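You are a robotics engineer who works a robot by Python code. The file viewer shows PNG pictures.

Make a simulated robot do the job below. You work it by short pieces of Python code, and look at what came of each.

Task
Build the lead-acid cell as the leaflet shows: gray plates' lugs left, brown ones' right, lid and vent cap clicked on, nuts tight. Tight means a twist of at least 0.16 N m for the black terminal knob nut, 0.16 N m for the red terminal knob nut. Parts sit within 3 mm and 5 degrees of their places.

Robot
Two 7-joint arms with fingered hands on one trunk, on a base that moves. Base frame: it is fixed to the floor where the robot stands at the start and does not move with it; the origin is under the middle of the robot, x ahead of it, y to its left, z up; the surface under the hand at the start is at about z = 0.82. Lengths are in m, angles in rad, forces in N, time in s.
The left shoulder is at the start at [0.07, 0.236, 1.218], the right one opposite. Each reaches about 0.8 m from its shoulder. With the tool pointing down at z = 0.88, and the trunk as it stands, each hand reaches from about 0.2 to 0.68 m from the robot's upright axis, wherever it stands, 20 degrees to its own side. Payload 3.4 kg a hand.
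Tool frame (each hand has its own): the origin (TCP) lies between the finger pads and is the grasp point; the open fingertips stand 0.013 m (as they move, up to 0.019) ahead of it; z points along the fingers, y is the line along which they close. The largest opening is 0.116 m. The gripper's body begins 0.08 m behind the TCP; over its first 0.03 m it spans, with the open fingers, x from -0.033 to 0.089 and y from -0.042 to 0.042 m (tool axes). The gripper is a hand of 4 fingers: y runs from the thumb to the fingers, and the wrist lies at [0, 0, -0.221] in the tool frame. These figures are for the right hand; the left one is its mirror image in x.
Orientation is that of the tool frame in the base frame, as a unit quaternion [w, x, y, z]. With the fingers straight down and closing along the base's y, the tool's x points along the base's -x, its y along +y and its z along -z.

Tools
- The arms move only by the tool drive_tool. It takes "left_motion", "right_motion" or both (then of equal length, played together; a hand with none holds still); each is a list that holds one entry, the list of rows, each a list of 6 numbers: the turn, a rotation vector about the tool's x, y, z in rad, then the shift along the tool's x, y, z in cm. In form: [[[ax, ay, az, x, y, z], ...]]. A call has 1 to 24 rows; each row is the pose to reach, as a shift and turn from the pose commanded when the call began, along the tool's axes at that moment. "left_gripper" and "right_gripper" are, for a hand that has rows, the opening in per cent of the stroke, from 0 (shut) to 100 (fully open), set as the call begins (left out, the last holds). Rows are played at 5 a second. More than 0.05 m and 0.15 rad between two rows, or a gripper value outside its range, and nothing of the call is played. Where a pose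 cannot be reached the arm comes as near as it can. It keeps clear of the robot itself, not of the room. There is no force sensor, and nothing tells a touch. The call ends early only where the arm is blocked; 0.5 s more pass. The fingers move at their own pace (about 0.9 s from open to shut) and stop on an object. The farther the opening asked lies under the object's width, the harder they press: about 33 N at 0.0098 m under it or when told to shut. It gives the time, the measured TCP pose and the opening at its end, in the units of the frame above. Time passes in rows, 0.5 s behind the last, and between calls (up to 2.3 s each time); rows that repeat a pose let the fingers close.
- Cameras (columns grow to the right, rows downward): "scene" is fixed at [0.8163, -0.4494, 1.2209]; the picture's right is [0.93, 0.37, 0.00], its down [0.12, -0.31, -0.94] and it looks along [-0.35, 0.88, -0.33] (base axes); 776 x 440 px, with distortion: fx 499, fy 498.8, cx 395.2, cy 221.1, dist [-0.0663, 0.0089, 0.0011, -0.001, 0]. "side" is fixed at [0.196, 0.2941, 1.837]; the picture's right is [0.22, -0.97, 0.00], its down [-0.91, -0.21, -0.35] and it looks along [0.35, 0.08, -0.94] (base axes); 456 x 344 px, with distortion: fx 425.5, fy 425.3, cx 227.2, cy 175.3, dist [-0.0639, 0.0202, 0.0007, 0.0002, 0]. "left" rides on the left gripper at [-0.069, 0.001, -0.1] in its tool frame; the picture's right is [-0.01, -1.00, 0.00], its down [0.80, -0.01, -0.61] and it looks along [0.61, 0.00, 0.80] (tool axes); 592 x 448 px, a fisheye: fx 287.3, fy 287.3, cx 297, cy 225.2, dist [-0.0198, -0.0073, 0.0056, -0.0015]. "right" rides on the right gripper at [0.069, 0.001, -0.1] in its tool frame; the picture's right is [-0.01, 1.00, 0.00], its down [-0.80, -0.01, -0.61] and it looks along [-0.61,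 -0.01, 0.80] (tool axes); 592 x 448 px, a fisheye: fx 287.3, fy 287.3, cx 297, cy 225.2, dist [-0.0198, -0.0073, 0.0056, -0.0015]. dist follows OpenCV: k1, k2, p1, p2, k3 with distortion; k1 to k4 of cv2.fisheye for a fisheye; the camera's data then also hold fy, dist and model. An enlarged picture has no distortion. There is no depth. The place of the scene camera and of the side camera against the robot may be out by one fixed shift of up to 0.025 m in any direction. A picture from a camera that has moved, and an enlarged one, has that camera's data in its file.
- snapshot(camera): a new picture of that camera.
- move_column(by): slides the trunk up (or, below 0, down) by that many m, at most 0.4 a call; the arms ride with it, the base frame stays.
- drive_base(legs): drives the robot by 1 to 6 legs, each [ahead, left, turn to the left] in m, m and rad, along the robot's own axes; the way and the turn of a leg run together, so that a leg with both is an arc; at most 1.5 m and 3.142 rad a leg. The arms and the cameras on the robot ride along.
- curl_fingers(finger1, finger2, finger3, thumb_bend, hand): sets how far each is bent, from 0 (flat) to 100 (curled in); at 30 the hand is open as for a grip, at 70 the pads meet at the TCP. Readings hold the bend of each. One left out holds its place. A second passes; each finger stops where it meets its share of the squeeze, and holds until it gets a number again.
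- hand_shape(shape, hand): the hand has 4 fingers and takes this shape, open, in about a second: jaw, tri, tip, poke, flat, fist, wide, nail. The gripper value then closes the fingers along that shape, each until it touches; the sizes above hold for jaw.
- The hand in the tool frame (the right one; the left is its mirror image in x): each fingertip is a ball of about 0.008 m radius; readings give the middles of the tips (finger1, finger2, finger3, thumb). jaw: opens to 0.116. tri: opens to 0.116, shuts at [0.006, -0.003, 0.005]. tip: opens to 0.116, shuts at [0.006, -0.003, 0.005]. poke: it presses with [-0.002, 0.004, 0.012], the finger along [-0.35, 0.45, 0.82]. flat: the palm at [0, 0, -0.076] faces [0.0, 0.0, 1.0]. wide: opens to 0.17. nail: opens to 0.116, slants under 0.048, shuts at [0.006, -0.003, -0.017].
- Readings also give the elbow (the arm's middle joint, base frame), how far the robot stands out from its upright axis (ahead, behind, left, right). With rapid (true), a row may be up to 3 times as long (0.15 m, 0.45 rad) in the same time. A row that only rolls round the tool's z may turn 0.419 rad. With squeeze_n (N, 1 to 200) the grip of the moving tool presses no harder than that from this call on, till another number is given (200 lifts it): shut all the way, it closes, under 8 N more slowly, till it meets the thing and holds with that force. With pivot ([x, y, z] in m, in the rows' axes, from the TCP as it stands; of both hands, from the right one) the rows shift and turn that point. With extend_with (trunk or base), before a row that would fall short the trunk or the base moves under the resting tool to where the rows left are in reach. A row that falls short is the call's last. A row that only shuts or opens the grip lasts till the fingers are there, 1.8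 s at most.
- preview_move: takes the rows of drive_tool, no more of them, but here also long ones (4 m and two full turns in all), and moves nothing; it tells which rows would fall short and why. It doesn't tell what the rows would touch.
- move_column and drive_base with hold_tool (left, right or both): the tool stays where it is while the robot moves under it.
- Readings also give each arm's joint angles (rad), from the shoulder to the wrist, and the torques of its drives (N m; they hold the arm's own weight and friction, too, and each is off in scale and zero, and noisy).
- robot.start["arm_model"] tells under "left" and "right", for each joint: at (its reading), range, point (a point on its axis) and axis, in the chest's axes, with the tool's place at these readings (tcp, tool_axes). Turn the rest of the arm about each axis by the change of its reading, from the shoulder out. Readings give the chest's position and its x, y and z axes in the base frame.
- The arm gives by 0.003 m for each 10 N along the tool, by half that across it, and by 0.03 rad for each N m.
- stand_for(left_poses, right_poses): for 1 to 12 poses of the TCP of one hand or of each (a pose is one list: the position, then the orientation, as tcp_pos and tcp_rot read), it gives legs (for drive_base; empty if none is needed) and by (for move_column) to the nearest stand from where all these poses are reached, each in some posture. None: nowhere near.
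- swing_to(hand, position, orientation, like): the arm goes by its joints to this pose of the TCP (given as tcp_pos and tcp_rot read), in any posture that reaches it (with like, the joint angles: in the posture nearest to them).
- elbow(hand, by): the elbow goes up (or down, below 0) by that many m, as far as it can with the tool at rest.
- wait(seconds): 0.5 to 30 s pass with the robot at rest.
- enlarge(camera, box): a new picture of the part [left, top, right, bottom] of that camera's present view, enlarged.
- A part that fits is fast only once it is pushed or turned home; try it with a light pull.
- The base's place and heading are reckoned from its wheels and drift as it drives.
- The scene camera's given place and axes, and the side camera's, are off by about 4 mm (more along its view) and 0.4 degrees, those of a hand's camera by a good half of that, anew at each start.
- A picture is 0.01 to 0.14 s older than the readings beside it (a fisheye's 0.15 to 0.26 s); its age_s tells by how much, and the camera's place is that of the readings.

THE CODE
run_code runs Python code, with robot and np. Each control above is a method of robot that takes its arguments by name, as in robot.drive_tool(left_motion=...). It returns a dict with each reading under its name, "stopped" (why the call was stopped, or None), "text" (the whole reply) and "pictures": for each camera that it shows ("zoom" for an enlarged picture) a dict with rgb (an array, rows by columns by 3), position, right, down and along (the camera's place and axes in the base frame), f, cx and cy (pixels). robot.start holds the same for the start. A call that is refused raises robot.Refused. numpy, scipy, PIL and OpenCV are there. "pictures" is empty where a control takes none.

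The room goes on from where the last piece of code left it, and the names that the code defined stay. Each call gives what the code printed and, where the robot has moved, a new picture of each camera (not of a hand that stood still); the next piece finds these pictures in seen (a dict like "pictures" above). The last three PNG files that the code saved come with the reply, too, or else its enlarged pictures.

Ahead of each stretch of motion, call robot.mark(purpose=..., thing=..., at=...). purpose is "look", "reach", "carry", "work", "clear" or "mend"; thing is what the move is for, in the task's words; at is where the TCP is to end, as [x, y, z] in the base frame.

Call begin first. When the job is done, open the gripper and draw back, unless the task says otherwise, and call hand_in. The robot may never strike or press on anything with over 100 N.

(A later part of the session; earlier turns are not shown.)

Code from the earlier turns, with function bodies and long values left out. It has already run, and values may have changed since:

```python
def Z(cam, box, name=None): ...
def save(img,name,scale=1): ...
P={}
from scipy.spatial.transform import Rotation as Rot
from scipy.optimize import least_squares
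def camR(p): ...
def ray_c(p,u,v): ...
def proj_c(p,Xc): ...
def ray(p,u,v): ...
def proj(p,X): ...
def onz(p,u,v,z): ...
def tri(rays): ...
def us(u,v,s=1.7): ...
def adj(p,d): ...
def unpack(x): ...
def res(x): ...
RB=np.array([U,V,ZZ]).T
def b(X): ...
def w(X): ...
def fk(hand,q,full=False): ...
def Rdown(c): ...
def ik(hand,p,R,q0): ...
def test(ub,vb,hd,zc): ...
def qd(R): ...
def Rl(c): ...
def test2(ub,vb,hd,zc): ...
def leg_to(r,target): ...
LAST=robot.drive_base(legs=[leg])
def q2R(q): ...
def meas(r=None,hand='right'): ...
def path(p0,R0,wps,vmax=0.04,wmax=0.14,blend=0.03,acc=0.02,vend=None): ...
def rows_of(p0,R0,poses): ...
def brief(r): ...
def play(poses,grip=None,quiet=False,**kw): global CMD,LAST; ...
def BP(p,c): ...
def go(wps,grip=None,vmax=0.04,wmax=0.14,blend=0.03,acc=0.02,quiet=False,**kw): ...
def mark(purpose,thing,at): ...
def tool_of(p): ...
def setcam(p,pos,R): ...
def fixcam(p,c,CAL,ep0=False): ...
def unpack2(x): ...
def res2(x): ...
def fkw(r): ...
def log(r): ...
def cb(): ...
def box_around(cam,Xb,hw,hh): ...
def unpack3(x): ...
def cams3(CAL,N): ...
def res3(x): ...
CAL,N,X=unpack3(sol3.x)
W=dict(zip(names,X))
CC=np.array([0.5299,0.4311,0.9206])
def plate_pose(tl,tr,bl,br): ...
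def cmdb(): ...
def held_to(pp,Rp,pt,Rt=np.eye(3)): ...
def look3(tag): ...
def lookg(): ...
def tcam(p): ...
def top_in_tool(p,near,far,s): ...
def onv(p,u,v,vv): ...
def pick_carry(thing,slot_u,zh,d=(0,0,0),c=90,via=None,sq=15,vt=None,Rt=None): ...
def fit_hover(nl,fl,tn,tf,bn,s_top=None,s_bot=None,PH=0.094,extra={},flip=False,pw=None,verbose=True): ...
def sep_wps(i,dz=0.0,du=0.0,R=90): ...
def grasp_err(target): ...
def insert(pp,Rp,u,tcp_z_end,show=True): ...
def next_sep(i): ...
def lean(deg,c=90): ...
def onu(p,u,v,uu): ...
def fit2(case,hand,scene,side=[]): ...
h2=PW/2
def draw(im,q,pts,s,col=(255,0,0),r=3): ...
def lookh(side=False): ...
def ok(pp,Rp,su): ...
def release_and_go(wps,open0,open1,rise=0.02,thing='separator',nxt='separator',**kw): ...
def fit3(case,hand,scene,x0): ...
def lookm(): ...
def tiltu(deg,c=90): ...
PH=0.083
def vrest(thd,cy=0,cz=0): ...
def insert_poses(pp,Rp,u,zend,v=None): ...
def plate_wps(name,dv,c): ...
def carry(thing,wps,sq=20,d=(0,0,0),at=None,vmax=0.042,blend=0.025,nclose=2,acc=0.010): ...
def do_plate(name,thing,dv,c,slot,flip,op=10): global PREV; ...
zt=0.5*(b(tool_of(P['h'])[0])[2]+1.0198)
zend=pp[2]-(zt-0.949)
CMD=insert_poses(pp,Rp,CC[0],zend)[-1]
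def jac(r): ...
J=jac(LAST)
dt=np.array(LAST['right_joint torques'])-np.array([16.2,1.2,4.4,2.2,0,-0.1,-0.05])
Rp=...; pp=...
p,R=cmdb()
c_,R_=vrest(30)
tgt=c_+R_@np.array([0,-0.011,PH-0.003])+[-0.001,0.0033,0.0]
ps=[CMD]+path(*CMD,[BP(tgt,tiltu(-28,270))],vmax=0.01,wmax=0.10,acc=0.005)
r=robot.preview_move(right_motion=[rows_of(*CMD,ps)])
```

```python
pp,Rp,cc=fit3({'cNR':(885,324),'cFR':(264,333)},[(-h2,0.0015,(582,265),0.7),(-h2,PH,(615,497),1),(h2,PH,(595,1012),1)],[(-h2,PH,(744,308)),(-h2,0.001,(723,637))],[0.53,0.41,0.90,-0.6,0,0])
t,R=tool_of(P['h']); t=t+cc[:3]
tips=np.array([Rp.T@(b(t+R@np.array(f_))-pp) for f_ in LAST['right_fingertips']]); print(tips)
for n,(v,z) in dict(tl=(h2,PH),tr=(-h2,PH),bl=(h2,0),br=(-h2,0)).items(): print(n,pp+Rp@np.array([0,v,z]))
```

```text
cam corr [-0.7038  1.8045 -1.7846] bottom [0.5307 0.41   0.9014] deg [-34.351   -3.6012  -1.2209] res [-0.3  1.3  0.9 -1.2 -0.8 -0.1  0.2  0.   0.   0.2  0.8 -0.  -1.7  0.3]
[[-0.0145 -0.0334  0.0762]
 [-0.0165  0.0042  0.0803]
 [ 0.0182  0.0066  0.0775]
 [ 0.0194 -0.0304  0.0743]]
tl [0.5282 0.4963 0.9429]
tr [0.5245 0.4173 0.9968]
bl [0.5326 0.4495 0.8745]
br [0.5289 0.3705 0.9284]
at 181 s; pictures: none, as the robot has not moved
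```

```python
p,R=cmdb(); thd=34.35; Rv=Rot.from_euler('x',-thd,degrees=True).as_matrix(); ppv=np.array([CC[0],pp[1],pp[2]])
tgt=p-Rv[:,2]*0.0035+[0.0012,0,0]; R2_=tiltu(-29.3,270)
ps=path(*CMD,[BP(tgt,R2_)],vmax=0.006,wmax=0.04,acc=0.004)
r=robot.preview_move(right_motion=[rows_of(*CMD,ps)]); assert 'every row is in reach' in r['text']
mark('mend','brown plate',tgt); play(ps)
def vslide(thd,cy,zmax=0.9143,lift=0.005):
    t_=np.radians(thd); ey=np.array([0,np.cos(t_),-np.sin(t_)]); ez=np.array([0,np.sin(t_),np.cos(t_)])
    c,R=vrest(thd); z=min((c+h2*ey)[2]+lift,zmax); B=np.array([0,0.4793,0.9185])
    bl=np.array([CC[0],(B@ey-cy-z*ey[2])/ey[1],z]); return bl-h2*ey,R
seq=[vslide(34.3,0.001,lift=0.003),vslide(31,0.002),vslide(25,0.002),vslide(19,0.002),vslide(13,0.0005),vslide(8.5,-0.001),vslide(5.5,-0.001),vslide(3,-0.001),vslide(1,-0.0008,zmax=0.9135),vslide(0,-0.0003,zmax=0.911)]
for s_ in seq: print(s_[0])
ps=[CMD,CMD]+[BP(*held_to(ppv,Rv,*s_)) for s_ in seq]
mark('mend','brown plate',b(ps[-1][0]))
play(ps,grip=0,squeeze_n=20); lookm()
def wrench(base=[16.2,1.2,4.4,2.2,0,-0.1,-0.05]): return np.linalg.lstsq(jac(LAST).T,np.array(LAST['right_joint torques'])-np.array(base),rcond=None)[0]
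print(wrench())
```

```text
t 181.5 stop None tcp [0.5305 0.4436 0.9749] c -90.3 zax [ 0.0002 -0.4862 -0.8739] gap 0.0193 q [1.536, 0.408, -1.719, 0.997, 1.621, -1.923, -1.588] tq [20.94, -0.26, 2.91, 0.42, 0.02, -0.67, -0.09] elb [0.4936 0.2485 1.2125] chest z 1.2277
[0.5299 0.4107 0.9046]
[0.5299 0.414  0.9067]
[0.5299 0.4194 0.9081]
[0.5299 0.424  0.9109]
[0.5299 0.4288 0.9148]
[0.5299 0.4319 0.9183]
[0.5299 0.4323 0.9189]
[0.5299 0.4323 0.9168]
[0.5299 0.4322 0.9143]
[0.5299 0.4318 0.911 ]
t 184.9 stop None tcp [0.5304 0.4179 0.9926] c -89.97 zax [ 0.0015  0.0878 -0.9961] gap 0.0021 q [1.576, 1.026, -1.607, 1.801, 1.548, -1.45, -1.405] tq [14.77, 0.55, 4.78, 1.34, -0.08, -0.22, -0.03] elb [0.5516 0.0925 1.2267] chest z 1.2229
[[0.0186, 0.0072, 0.0038], [-0.0184, 0.0078, 0.0038], [-0.0199, -0.0053, 0.0036], [0.0181, -0.0059, 0.003]]
[ 2.4139  5.6741 -2.0003 -1.0453  0.7697  0.0416]
at 185 s; pictures: scene, right, side, a.png, b.png, c.png
```

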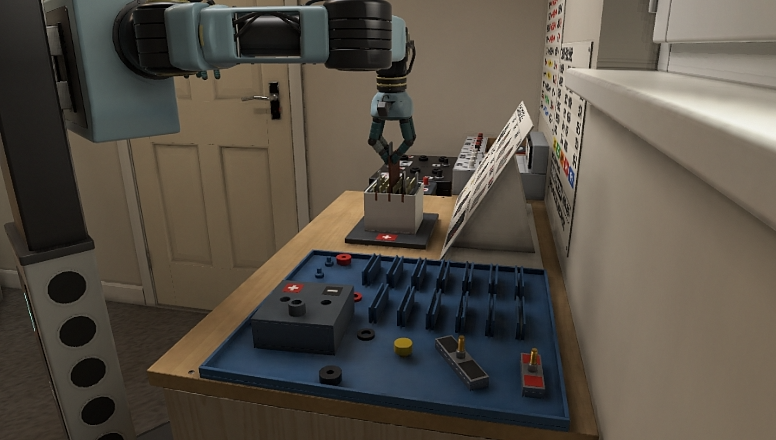

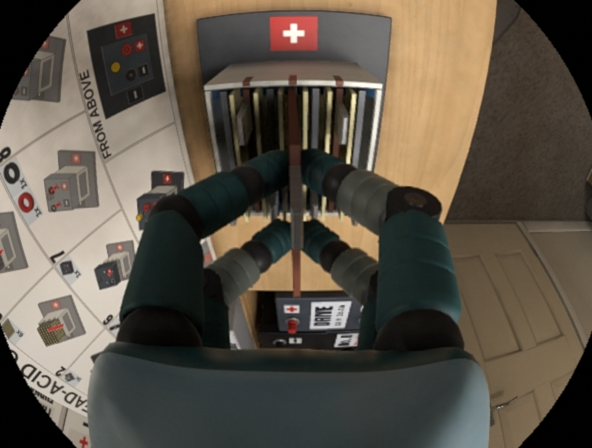

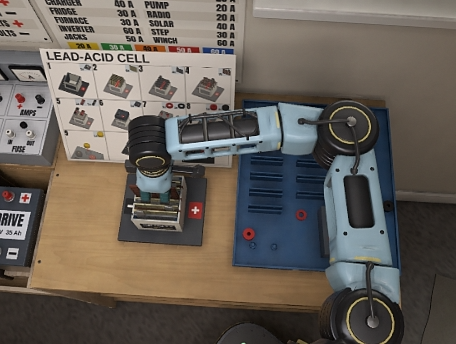

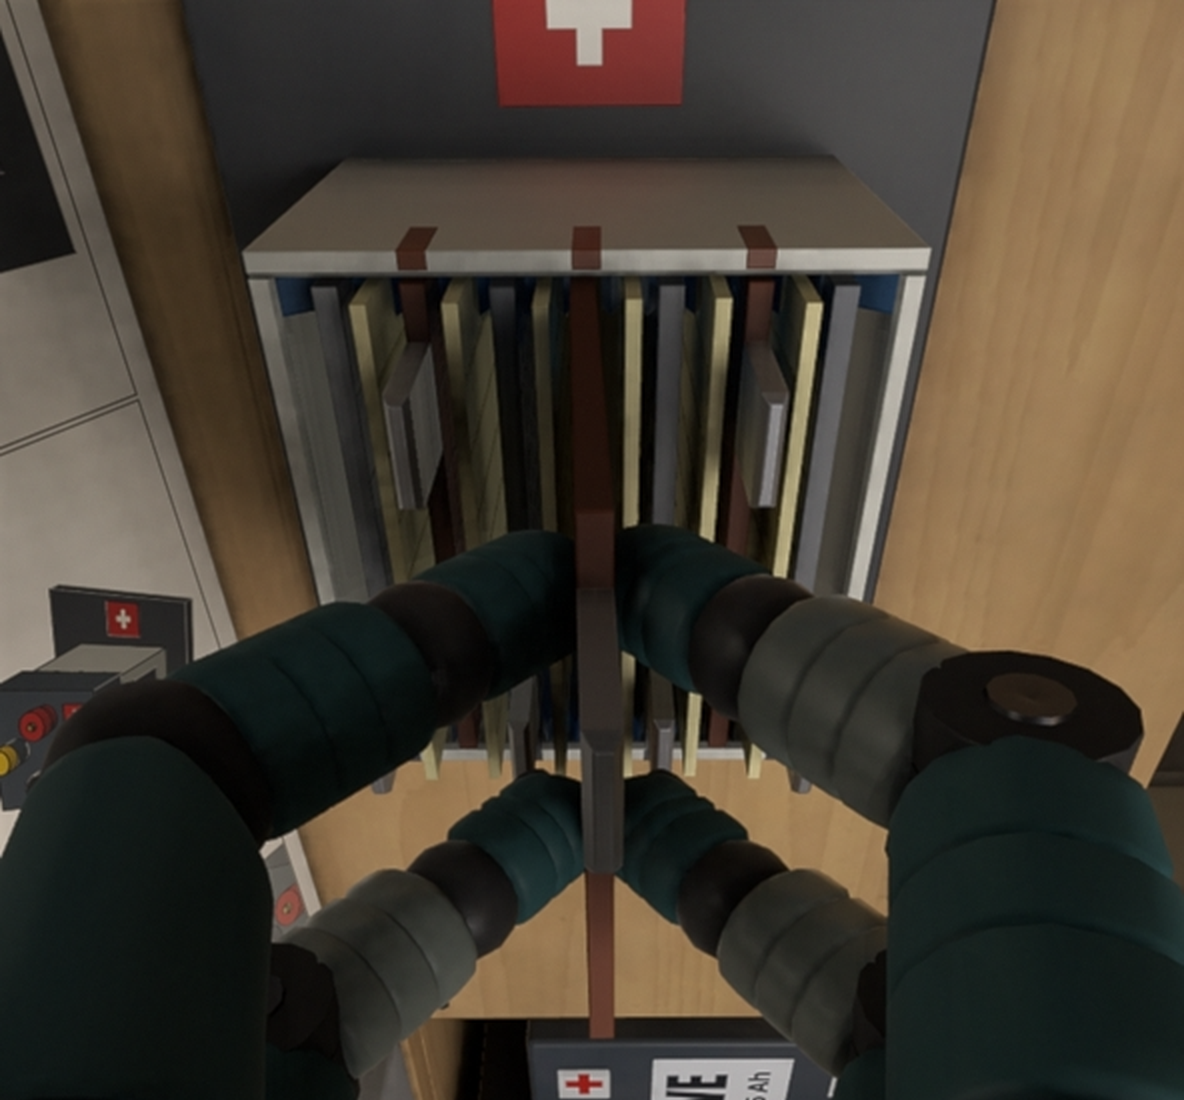

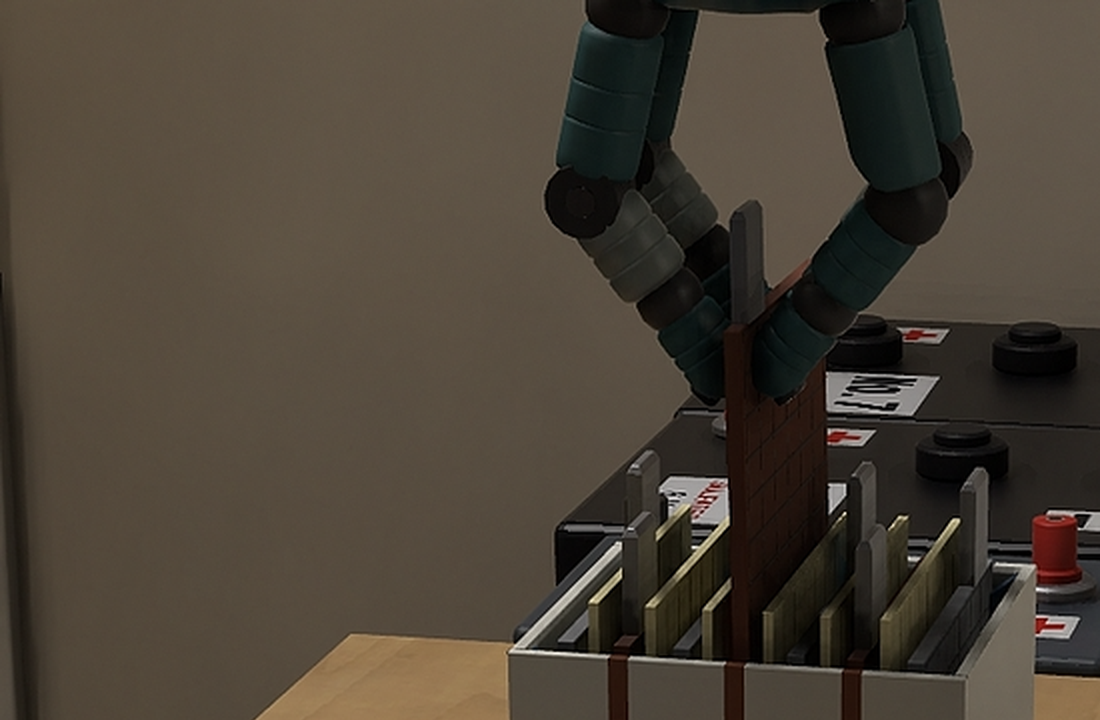

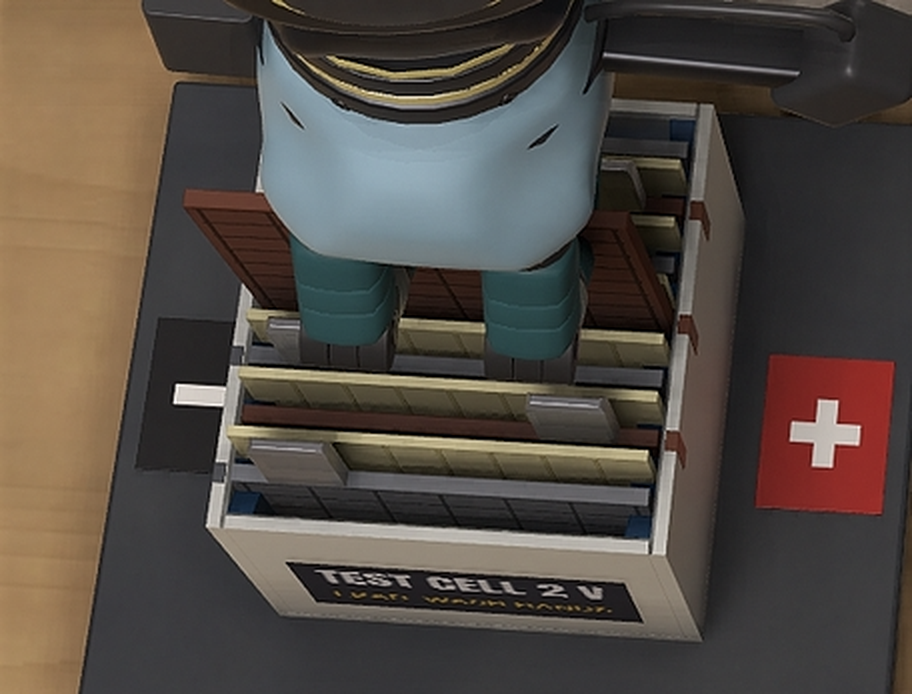

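```python
pp,Rp=fit2({'cNR':(932,247),'cFR':(244,253)},[(-h2,PH,(595,510),1),(-h2,0.006,(585,278),0.1),(h2,PH,(602,1038),1)],[(-h2,PH,(734,329))])
Sq=adj(P['hs'],CAL['S']); print(onv(Sq,*us(734,329,2),CC[1]-h2),onv(Sq,*us(742,655,2),CC[1]-h2))
a=Rot.from_matrix(Rp).as_rotvec(); a[0]=0; Rp=Rot.from_rotvec(a).as_matrix(); pp[1]=CC[1]
assert abs(a[1])<0.04 and abs(pp[0]-CC[0])<0.0015
dz=0.9505-0.9926
ps=[BP(*held_to(pp,Rp,np.array([CC[0],CC[1],pp[2]+dz*f_]))) for f_ in (0.08,0.25,0.5,0.75,0.92,1)]
mark('carry','brown plate',b(ps[-1][0])); play(ps); print(wrench())
P['is']=Z('scene',box_around('scene',CC+[0,0,0.01],50,36)); save(P['is']['rgb'],'b.png',1.2)
P['S_bs']=Z('scene',[425,328,497,396]); P['S_rs']=Z('scene',[500,340,572,404])
save(np.hstack([P['S_bs']['rgb'][:,130:650],P['S_rs']['rgb'][:,190:560]]),'a.png',1.7)
```

```text
cam corr [0.1494 1.3305 1.3389] bottom [0.5309 0.4321 0.9157] deg [-0.0575 -1.4312  0.0894] res [ 0.6  0.8 -0.2 -0.6 -0.3  0.   0.   1.3 -0.  -0.1 -1.  -0.1]
[0.5295 0.3832 0.9989] [0.5312 0.3832 0.9217]
t 186.5 stop None tcp [0.5313 0.4164 0.9498] c -90.2 zax [-0.0248  0.0942 -0.9952] gap 0.0021 q [1.489, 1.025, -1.627, 1.77, 1.515, -1.36, -1.424] tq [14.83, 0.95, 4.28, 1.3, 0.05, -0.56, -0.02] elb [0.5489 0.0913 1.2094] chest z 1.2229
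[ 2.6654  4.264  -1.9851 -1.1649  0.8196  0.0637]
at 187 s; pictures: scene, right, side, b.png, a.png
```

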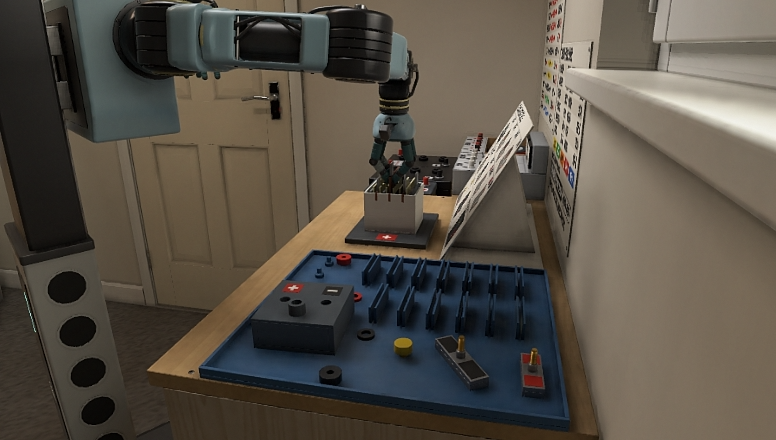

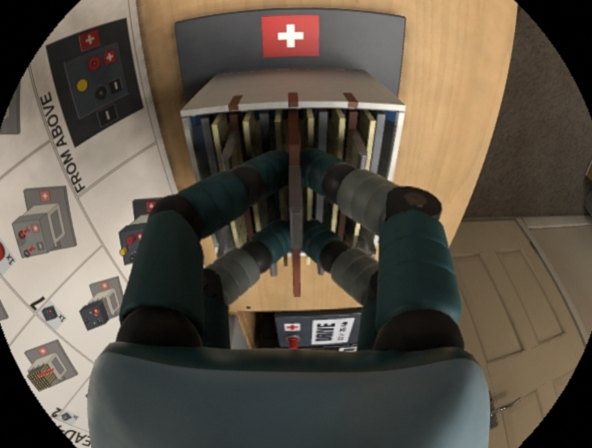

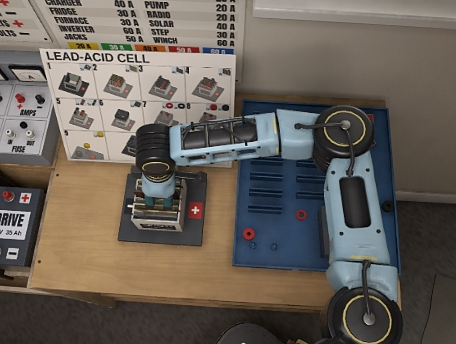

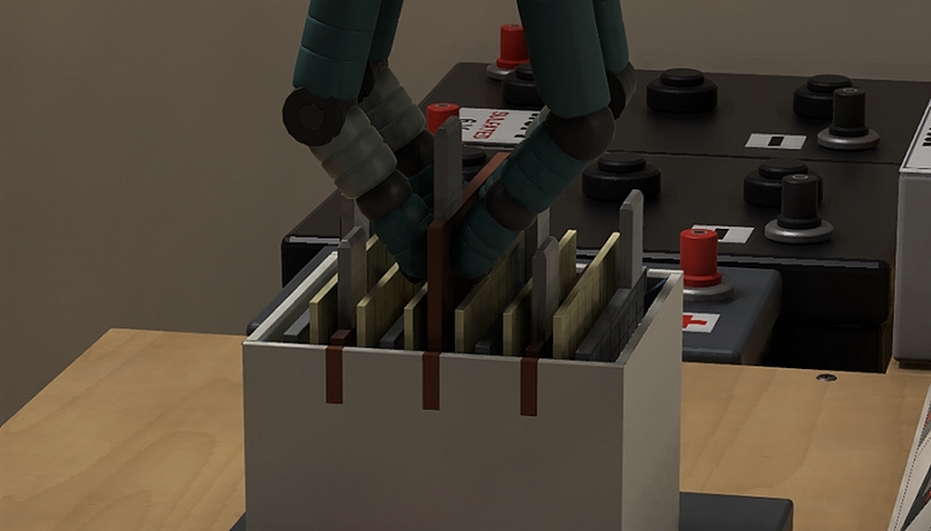

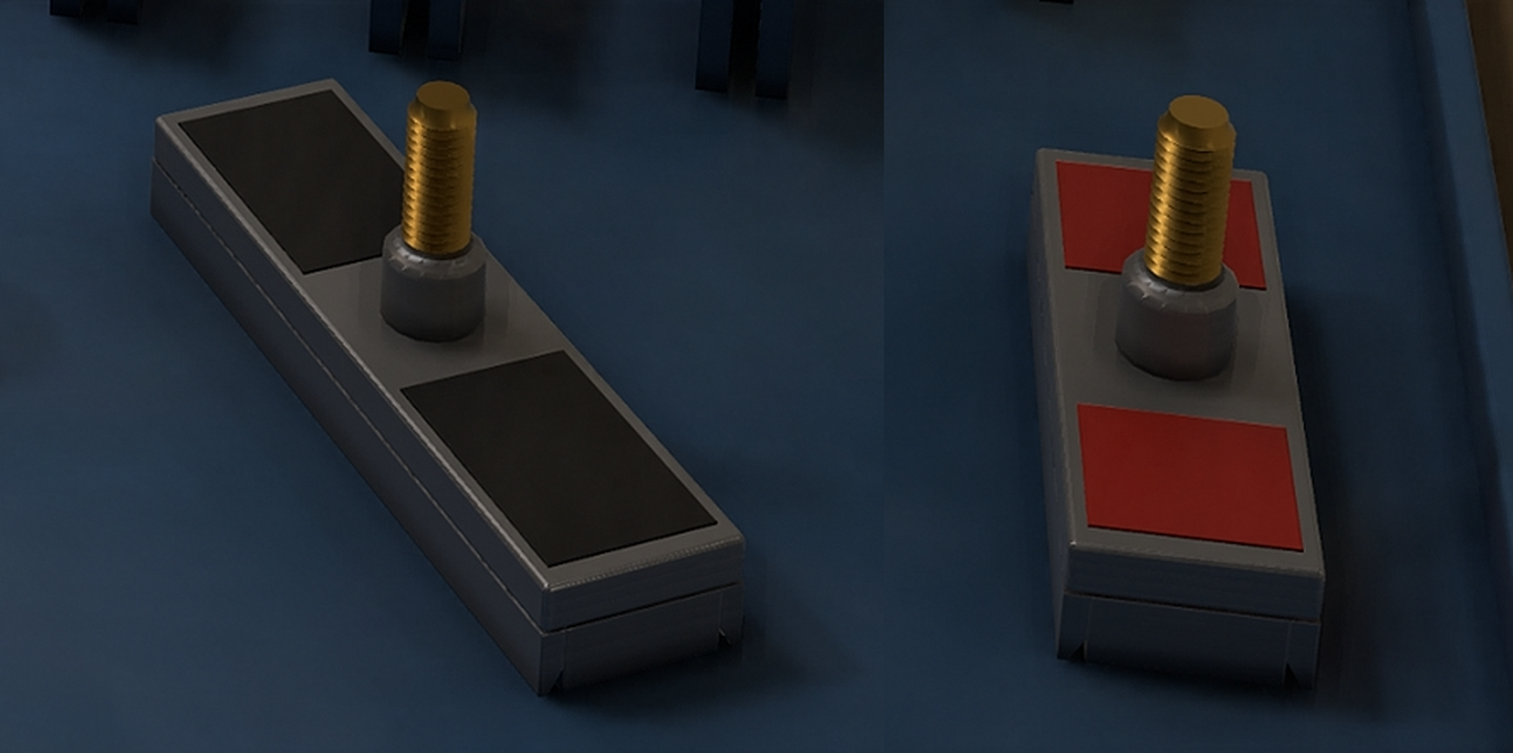

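```python
BS=[b(W[n]) for n in ('bs1','bs2','bs3','bs4')]; RS=[b(W[n]) for n in ('rs1','rs2','rs3','rs4')]
def rect(C):
    c=np.mean(C,0); d=(C[0]+C[1])/2-(C[2]+C[3])/2; return c,np.degrees(np.arctan2(d[1],d[0])),np.linalg.norm(d),(np.linalg.norm(C[0]-C[1])+np.linalg.norm(C[2]-C[3]))/2
print(rect(BS),b(W['bpost'])); print(rect(RS),b(W['rpost']))
OFF=np.array([-0.0003,0.0033,0.0])
def clear_up(thing,op,z,dz0=0.0012):
    p,R=cmdb(); mark('clear',thing,[p[0],p[1],z]); first=BP(p+[0,0,dz0],R)
    return play([first]+path(*first,[BP([p[0],p[1],z],R)],vmax=0.025,acc=0.012),grip=op,quiet=True)
clear_up('brown plate',8,0.985)
P['top']=Z('right',[190,40,400,330])
c,hd,_,_=rect(BS); g=np.array([c[0],c[1],0.845])+OFF
ps=path(*CMD,[BP([0.62,0.2,0.99],195),BP(g+[0,0,0.075],hd),BP(g,hd)],vmax=0.044,wmax=0.145,acc=0.015,blend=0.025); print(len(ps))
r=robot.preview_move(right_motion=[rows_of(*CMD,ps)]); print(r['text']); assert 'every row is in reach' in r['text']
mark('reach','black strap',g); play(ps,grip=33)
P['g']=Z('right',[170,40,420,330]); P['gs']=Z('scene',[410,300,520,400])
print(b(tool_of(P['g'])[0]))
save(P['g']['rgb'],'a.png',2); save(P['gs']['rgb'],'b.png',1.5); save(P['top']['rgb'],'c.png',1.5)
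```

```text
(array([ 0.7177, -0.0449,  0.8401]), np.float64(122.99550474268908), np.float64(0.09688107326489125), np.float64(0.023990818915445945)) [ 0.7177 -0.0439  0.8688]
(array([ 0.8053, -0.055 ,  0.8397]), np.float64(91.21693451854243), np.float64(0.06899447995986008), np.float64(0.024760748617309435)) [ 0.8054 -0.0539  0.8683]
23
every row is in reach
right fingertips at the last pose, as now bent (base frame): [[0.711, 0.095, 0.84], [0.737, 0.068, 0.839], [0.719, 0.051, 0.84], [0.694, 0.079, 0.84]]
t 193.8 stop None tcp [ 0.7179 -0.0443  0.8446] c 122.96 zax [-0.0017  0.0011 -1.    ] gap 0.0385 q [1.478, 1.885, -2.028, 1.368, 1.726, -1.044, -0.178] tq [0.6, 1.35, 3.42, 0.27, -0.02, -0.15, 0.02] elb [ 0.4624 -0.1228  1.2142] chest z 1.2216
[ 0.7179 -0.0446  0.8437]
at 194 s; pictures: scene, right, side, a.png, b.png, c.png
```

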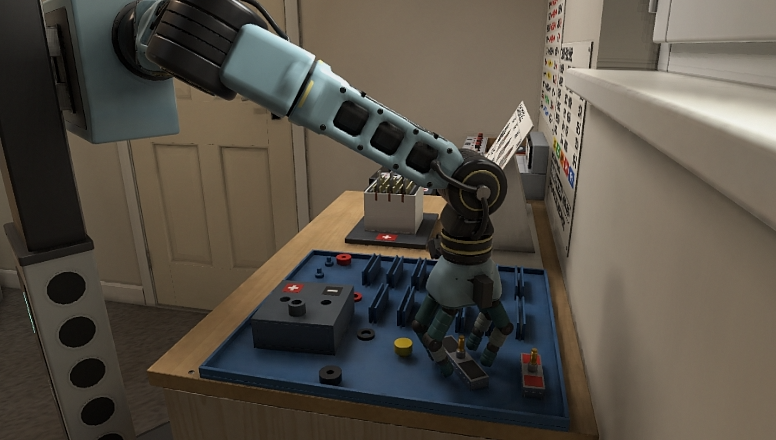

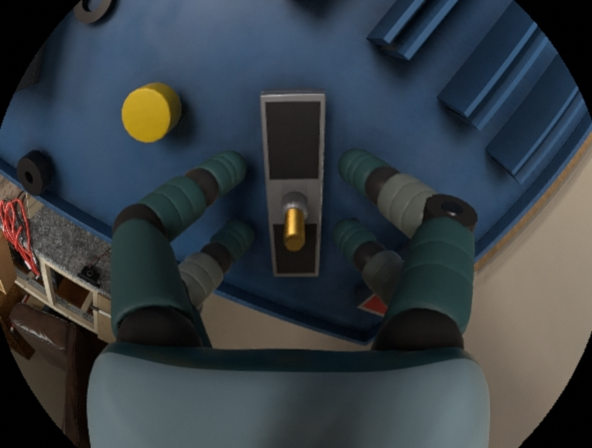

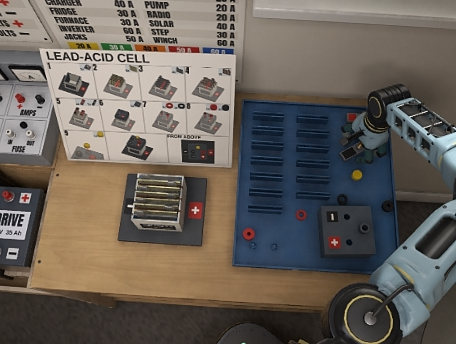

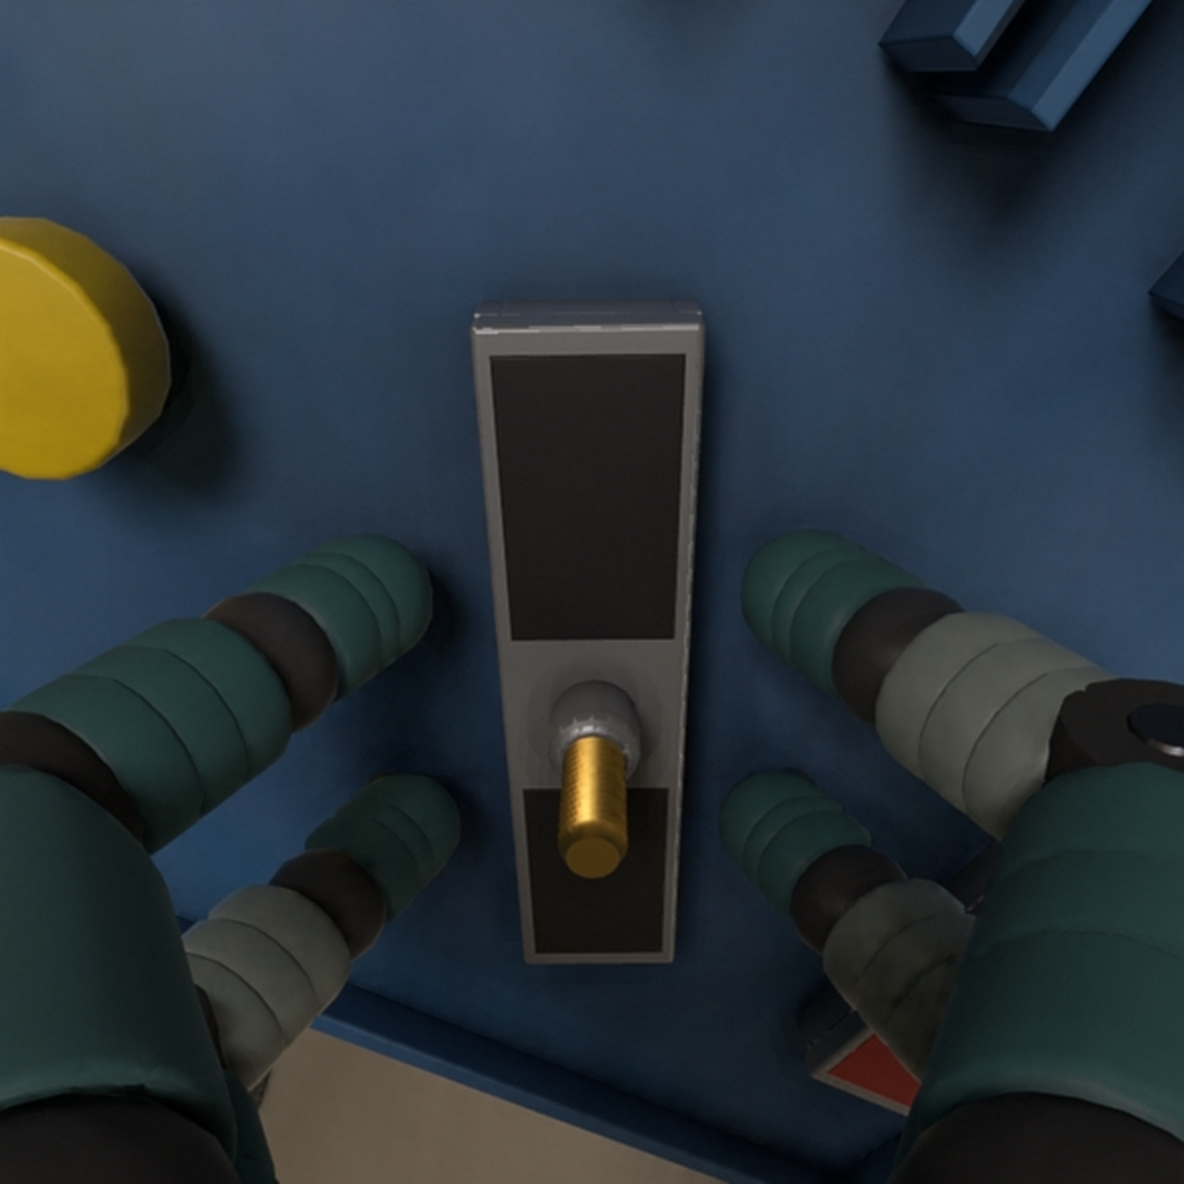

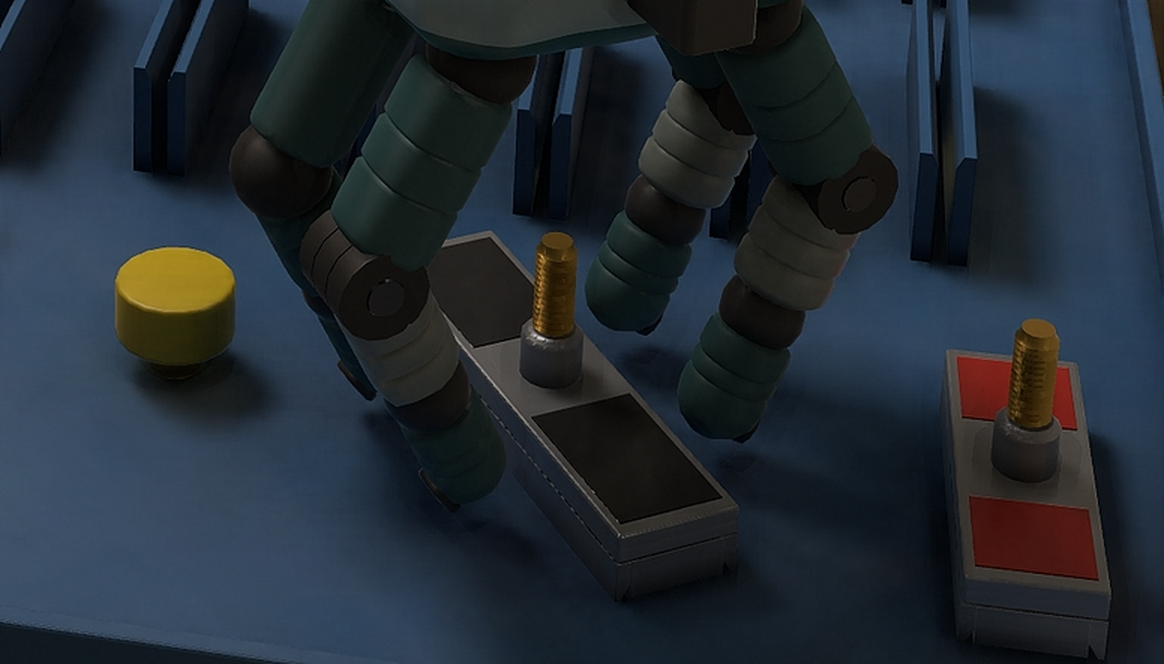

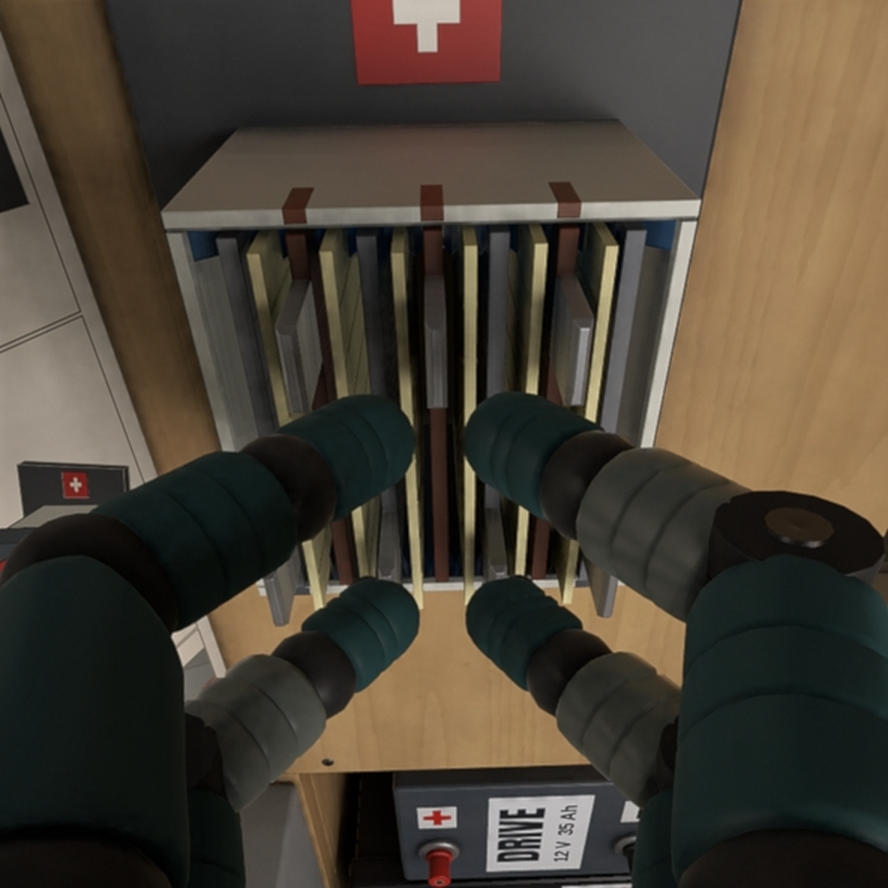

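```python
def rect_in_tool(p,cs,L,s=2):
    c=tcam(p); f=lambda z:np.array([onz(c,*us(*uv,s),z) for uv in cs])
    z=least_squares(lambda z:np.linalg.norm(f(z[0])[:2].mean(0)-f(z[0])[2:].mean(0))-L,[0.0]).x[0]; C=f(z); print(C); return C
C=rect_in_tool(P['g'],[(471,328),(705,326),(674,963),(524,963)],0.0972)
print(C.mean(0),LAST['right_fingertips'])
Sq=adj(P['gs'],CAL['S'])
print('floor from strap bottom corner',onv(Sq,*us(619,600,1.5),b(W['bs4'])[1]))
t,R=tool_of(P['g']); tips=[t+R@np.array(f_) for f_ in LAST['right_fingertips']]
print([ (np.round((proj(Sq,x)[0]+.5)*1.5-.5), np.round(0.008*Sq['f']/((x-Sq['position'])@Sq['along'])*1.5)) for x in tips])
```

```text
[[ 0.0498 -0.0118  0.0033]
 [ 0.0498  0.0128  0.0033]
 [-0.0475  0.0133  0.0033]
 [-0.0473 -0.0117  0.0033]]
[0.0012 0.0006 0.0033] [[0.0191, 0.0276, 0.0045], [-0.0194, 0.0269, 0.0047], [-0.0191, -0.027, 0.0049], [0.0185, -0.0265, 0.0054]]
floor from strap bottom corner [ 0.7348 -0.0915  0.8262]
[(array([629., 294.]), np.float64(40.0)), (array([725., 403.]), np.float64(42.0)), (array([469., 465.]), np.float64(43.0)), (array([384., 355.]), np.float64(41.0))]
at 194 s; pictures: none, as the robot has not moved
```

```python
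def grip_carry(thing,d,wps,sq,at,vmax=0.042,acc=0.010,nclose=1,blend=0.03):
    p,R=cmdb(); p=p+np.array(d)
    if np.linalg.norm(d)>0: play([BP(p,R)],quiet=True)
    return carry(thing,wps(p,R),sq=sq,at=at,vmax=vmax,acc=acc,nclose=nclose,blend=blend)
tg=np.array([CC[0]+0.0012,CC[1]+0.030,0.971])+OFF
grip_carry('black strap',(0,0,-0.0032),lambda p,R:[(p+[0,0,0.06],R),([0.60,0.24,0.99],155),(tg+[0,0,0.03],180),(tg,180)],15,tg-[0,0,0.018],nclose=2)
def looks(hb=[130,20,460,330]):
    P['h']=Z('right',hb); P['hs']=Z('scene',box_around('scene',CC+[0,0,0.03],44,30)); P['hd']=Z('side',box_around('side',CC+[0,0,0.01],40,32))
    print('cam tool',b(tool_of(P['h'])[0]),'minus cmd',b(tool_of(P['h'])[0]-CMD[0]),LAST['right_fingertips'])
    save(P['h']['rgb'],'a.png',2); save(P['hs']['rgb'],'b.png',1.5); save(P['hd']['rgb'],'c.png',2)
looks()
```

```text
rows 22
t 200.5 stop None tcp [0.5312 0.4627 0.9709] c -179.99 zax [ 0.0002  0.002  -1.    ] gap 0.0222 q [1.534, 0.798, -1.618, 1.541, 1.543, -1.492, 0.138] tq [19.83, 0.53, 5.16, 1.42, 0.09, -0.13, -0.07] elb [0.5406 0.1525 1.2159] chest z 1.2268
cam tool [0.5304 0.4607 0.972 ] minus cmd [-0.0004 -0.0037  0.001 ] [[0.0184, 0.0176, 0.0042], [-0.0184, 0.0183, 0.0045], [-0.0194, -0.0167, 0.0041], [0.0177, -0.0167, 0.0044]]
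at 201 s; pictures: scene, right, side, a.png, b.png, c.png
```

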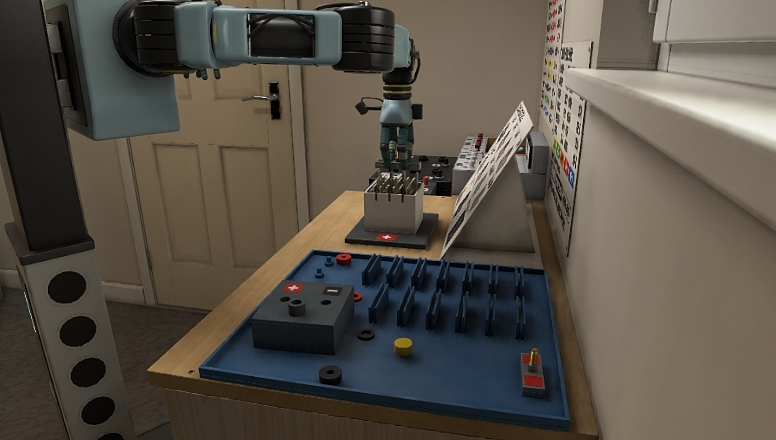

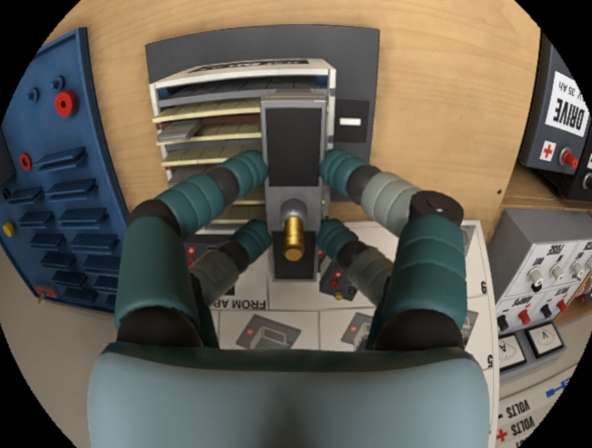

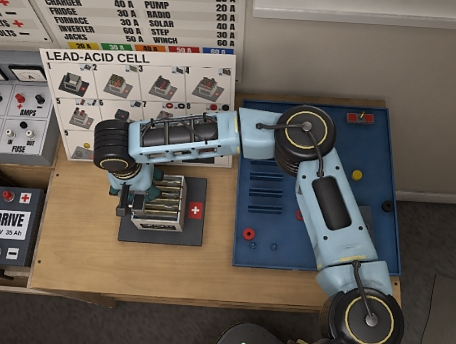

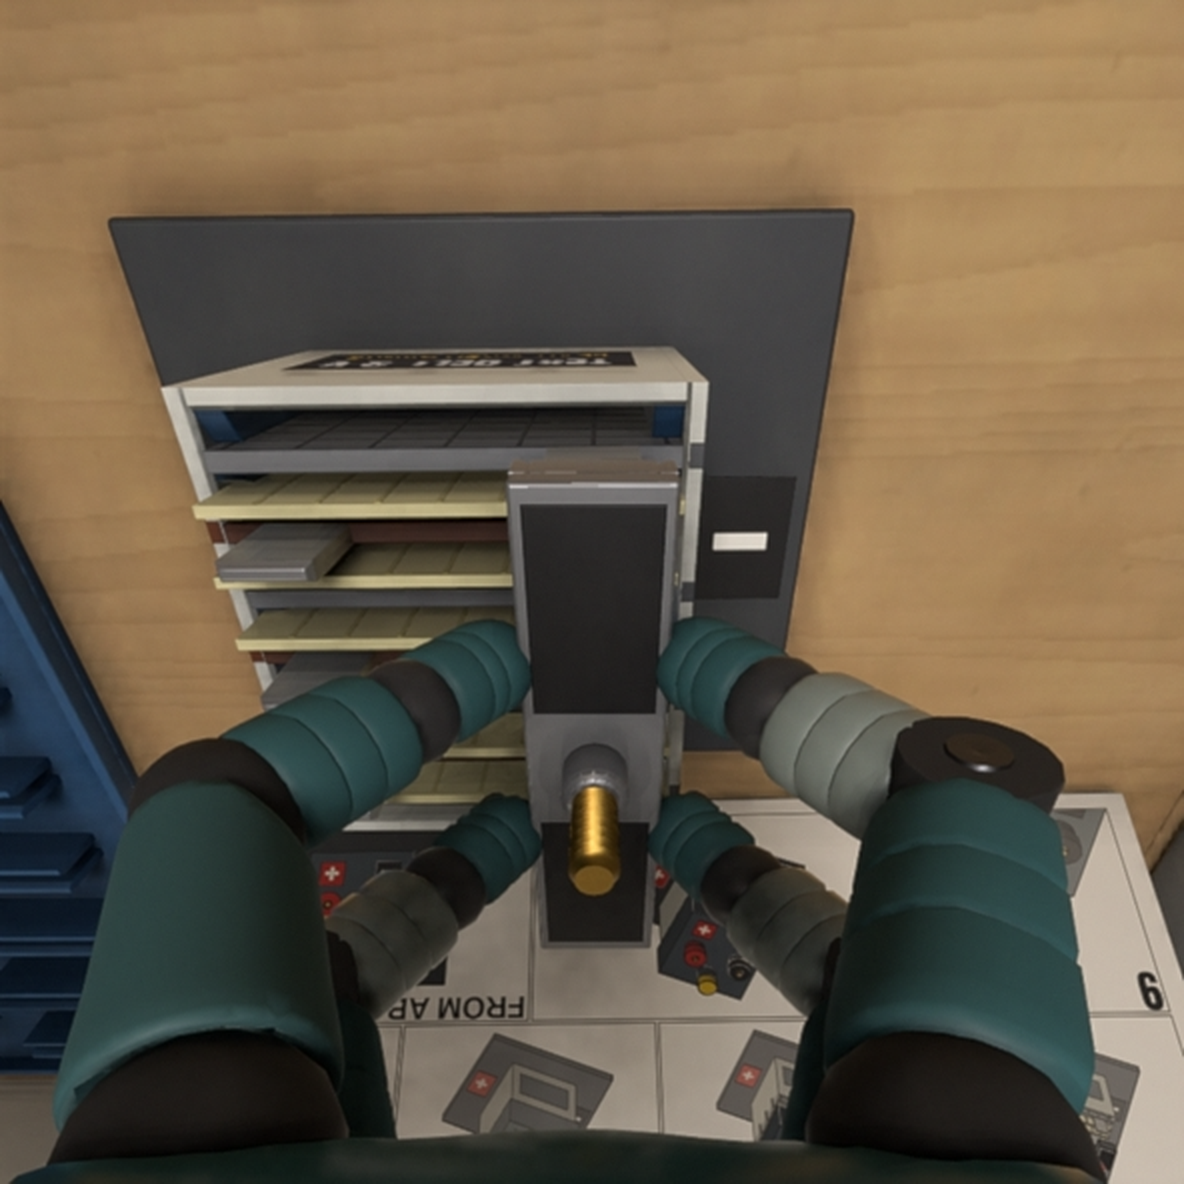

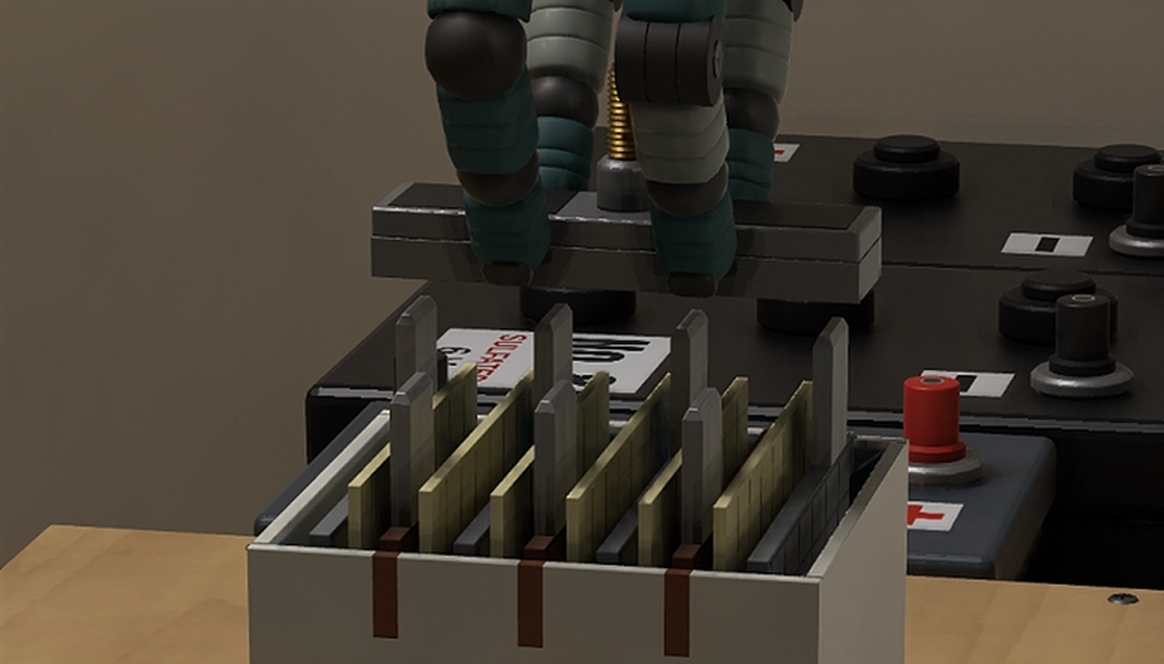

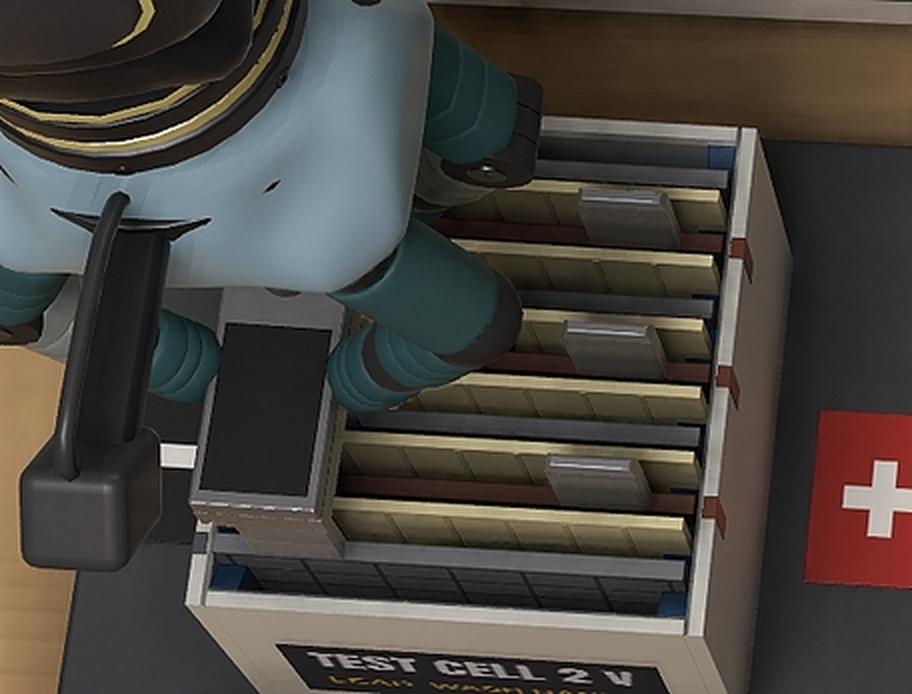

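```python
def fitobj(case,hand,scene,side,x0,sh=2,ss=1.5,sd=2,prior=0.05):
    H0=fixcam(P['h'],'R',CAL); Sq=adj(P['hs'],CAL['S']); Dq=adj(P['hd'],CAL['D'])
    def f(x):
        H=adj(H0,x[:6]); R=Rot.from_rotvec(x[9:12]).as_matrix(); C=lambda X: w(x[6:9]+R@np.array(X))
        r=list(x[:3]/0.001)+list(x[3:6]/0.002)+list((x[9:12]-np.array(x0[3:]))/prior)
        for n,uv in case.items(): r+=list((proj(H,W[n])[0]-us(*uv,sh))*sh)
        for X,uv in hand: r+=list((proj(H,C(X))[0]-us(*uv,sh))*sh)
        for X,uv in scene: r+=list((proj(Sq,C(X))[0]-us(*uv,ss))*ss/1.5)
        for X,uv in side: r+=list((proj(Dq,C(X))[0]-us(*uv,sd))*sd/1.5)
        return np.array(r)
    s=least_squares(f,np.r_[np.zeros(6),x0],x_scale=0.001)
    print('cam corr',b(s.x[:3])*1000,'pos',s.x[6:9],'deg',np.degrees(s.x[9:12]),'res',np.round(s.fun[9:],1))
    print('tool minus cmd',b(tool_of(P['h'])[0]+s.x[:3]-CMD[0])*1000)
    return s.x[6:9],Rot.from_rotvec(s.x[9:12]).as_matrix()
l,wd,hh=0.0486,0.0124,0.0139
pp,Rp=fitobj({'cNR':(163,387),'cNL':(708,381)},[((-l,-wd,0),(507,486)),((-l,wd,0),(678,485)),((l,wd,0),(651,947)),((l,-wd,0),(542,947))],
 [((-l,-wd,0),(372,209)),((l,-wd,0),(859,232)),((-l,-wd,-hh),(372,275)),((l,-wd,-hh),(857,303)),((l,wd,0),(881,206))],[((-l,wd,0),(190,503)),((-l,-wd,0),(322,507))],[0.53,0.461,0.971,0,0,0])
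Sq=adj(P['hs'],CAL['S']); Dq=adj(P['hd'],CAL['D'])
print('gray lug tops',[onv(Sq,*us(*uv,1.5),0.4701-0.001) for uv in [(425,296),(561,304),(695,310),(836,317)]])
print('brown lugs (side)',[b(onz(Dq,*us(*uv,2),0.9465)) for uv in [(548,461),(634,464),(567,325),(652,329),(581,193),(665,197)]])
print('gray lug1 base',[b(onz(Dq,*us(*uv,2),0.923)) for uv in [(249,555),(343,558)]])
```

```text
cam corr [ 0.133  -0.6925 -0.5058] pos [0.5316 0.4607 0.9705] deg [-0.388   0.0394 -0.2996] res [ 2.3 -0.7  1.5  0.  -3.5  0.1  0.6  0.1  0.2 -0.5 -0.3  0.8  0.4 -0.4  0.5  0.4  0.9  1.7  1.   0.1  0.1  0.2 -1.6 -0.2 -4.3  2.6]
tool minus cmd [-0.2531 -4.4242  0.4986]
gray lug tops [array([0.4883, 0.4691, 0.9485]), array([0.5163, 0.4691, 0.9483]), array([0.5437, 0.4691, 0.9484]), array([0.5722, 0.4691, 0.9485])]
brown lugs (side) [array([0.5025, 0.4093, 0.9465]), array([0.5029, 0.3922, 0.9465]), array([0.5309, 0.4088, 0.9465]), array([0.5311, 0.3917, 0.9465]), array([0.5591, 0.4092, 0.9465]), array([0.5593, 0.3921, 0.9465])]
gray lug1 base [array([0.4857, 0.4715, 0.923 ]), array([0.4863, 0.4524, 0.923 ])]
at 201 s; pictures: none, as the robot has not moved
```

```python
base=np.array(LAST['right_joint torques'])
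Rq=Rot.from_rotvec(Rot.from_matrix(Rp).as_rotvec()*0.7).as_matrix()
ps=[BP(*held_to(pp,Rq,np.array([0.5302,0.4611,z]))) for z in (0.9665,0.963,0.9595,0.956,0.953,0.951)]
play(ps); print(wrench(base)); looks()
```

```text
t 202.0 stop None tcp [0.5288 0.4612 0.9559] c -179.87 zax [ 0.0008  0.01   -1.    ] gap 0.0218 q [1.501, 0.796, -1.625, 1.538, 1.522, -1.456, 0.14] tq [15.7, 0.28, 3.6, 0.64, 0.03, -0.05, -0.13] elb [0.5422 0.1542 1.21  ] chest z 1.227
[ 2.4033  4.365  -8.7188 -0.5859  0.9014  0.0527]
cam tool [0.5278 0.4603 0.9538] minus cmd [-0.0016 -0.0045  0.0023] [[0.0184, 0.0176, 0.0042], [-0.0184, 0.0183, 0.0045], [-0.0194, -0.0167, 0.0041], [0.0177, -0.0167, 0.0044]]
at 202 s; pictures: scene, right, side, a.png, b.png, c.png
```

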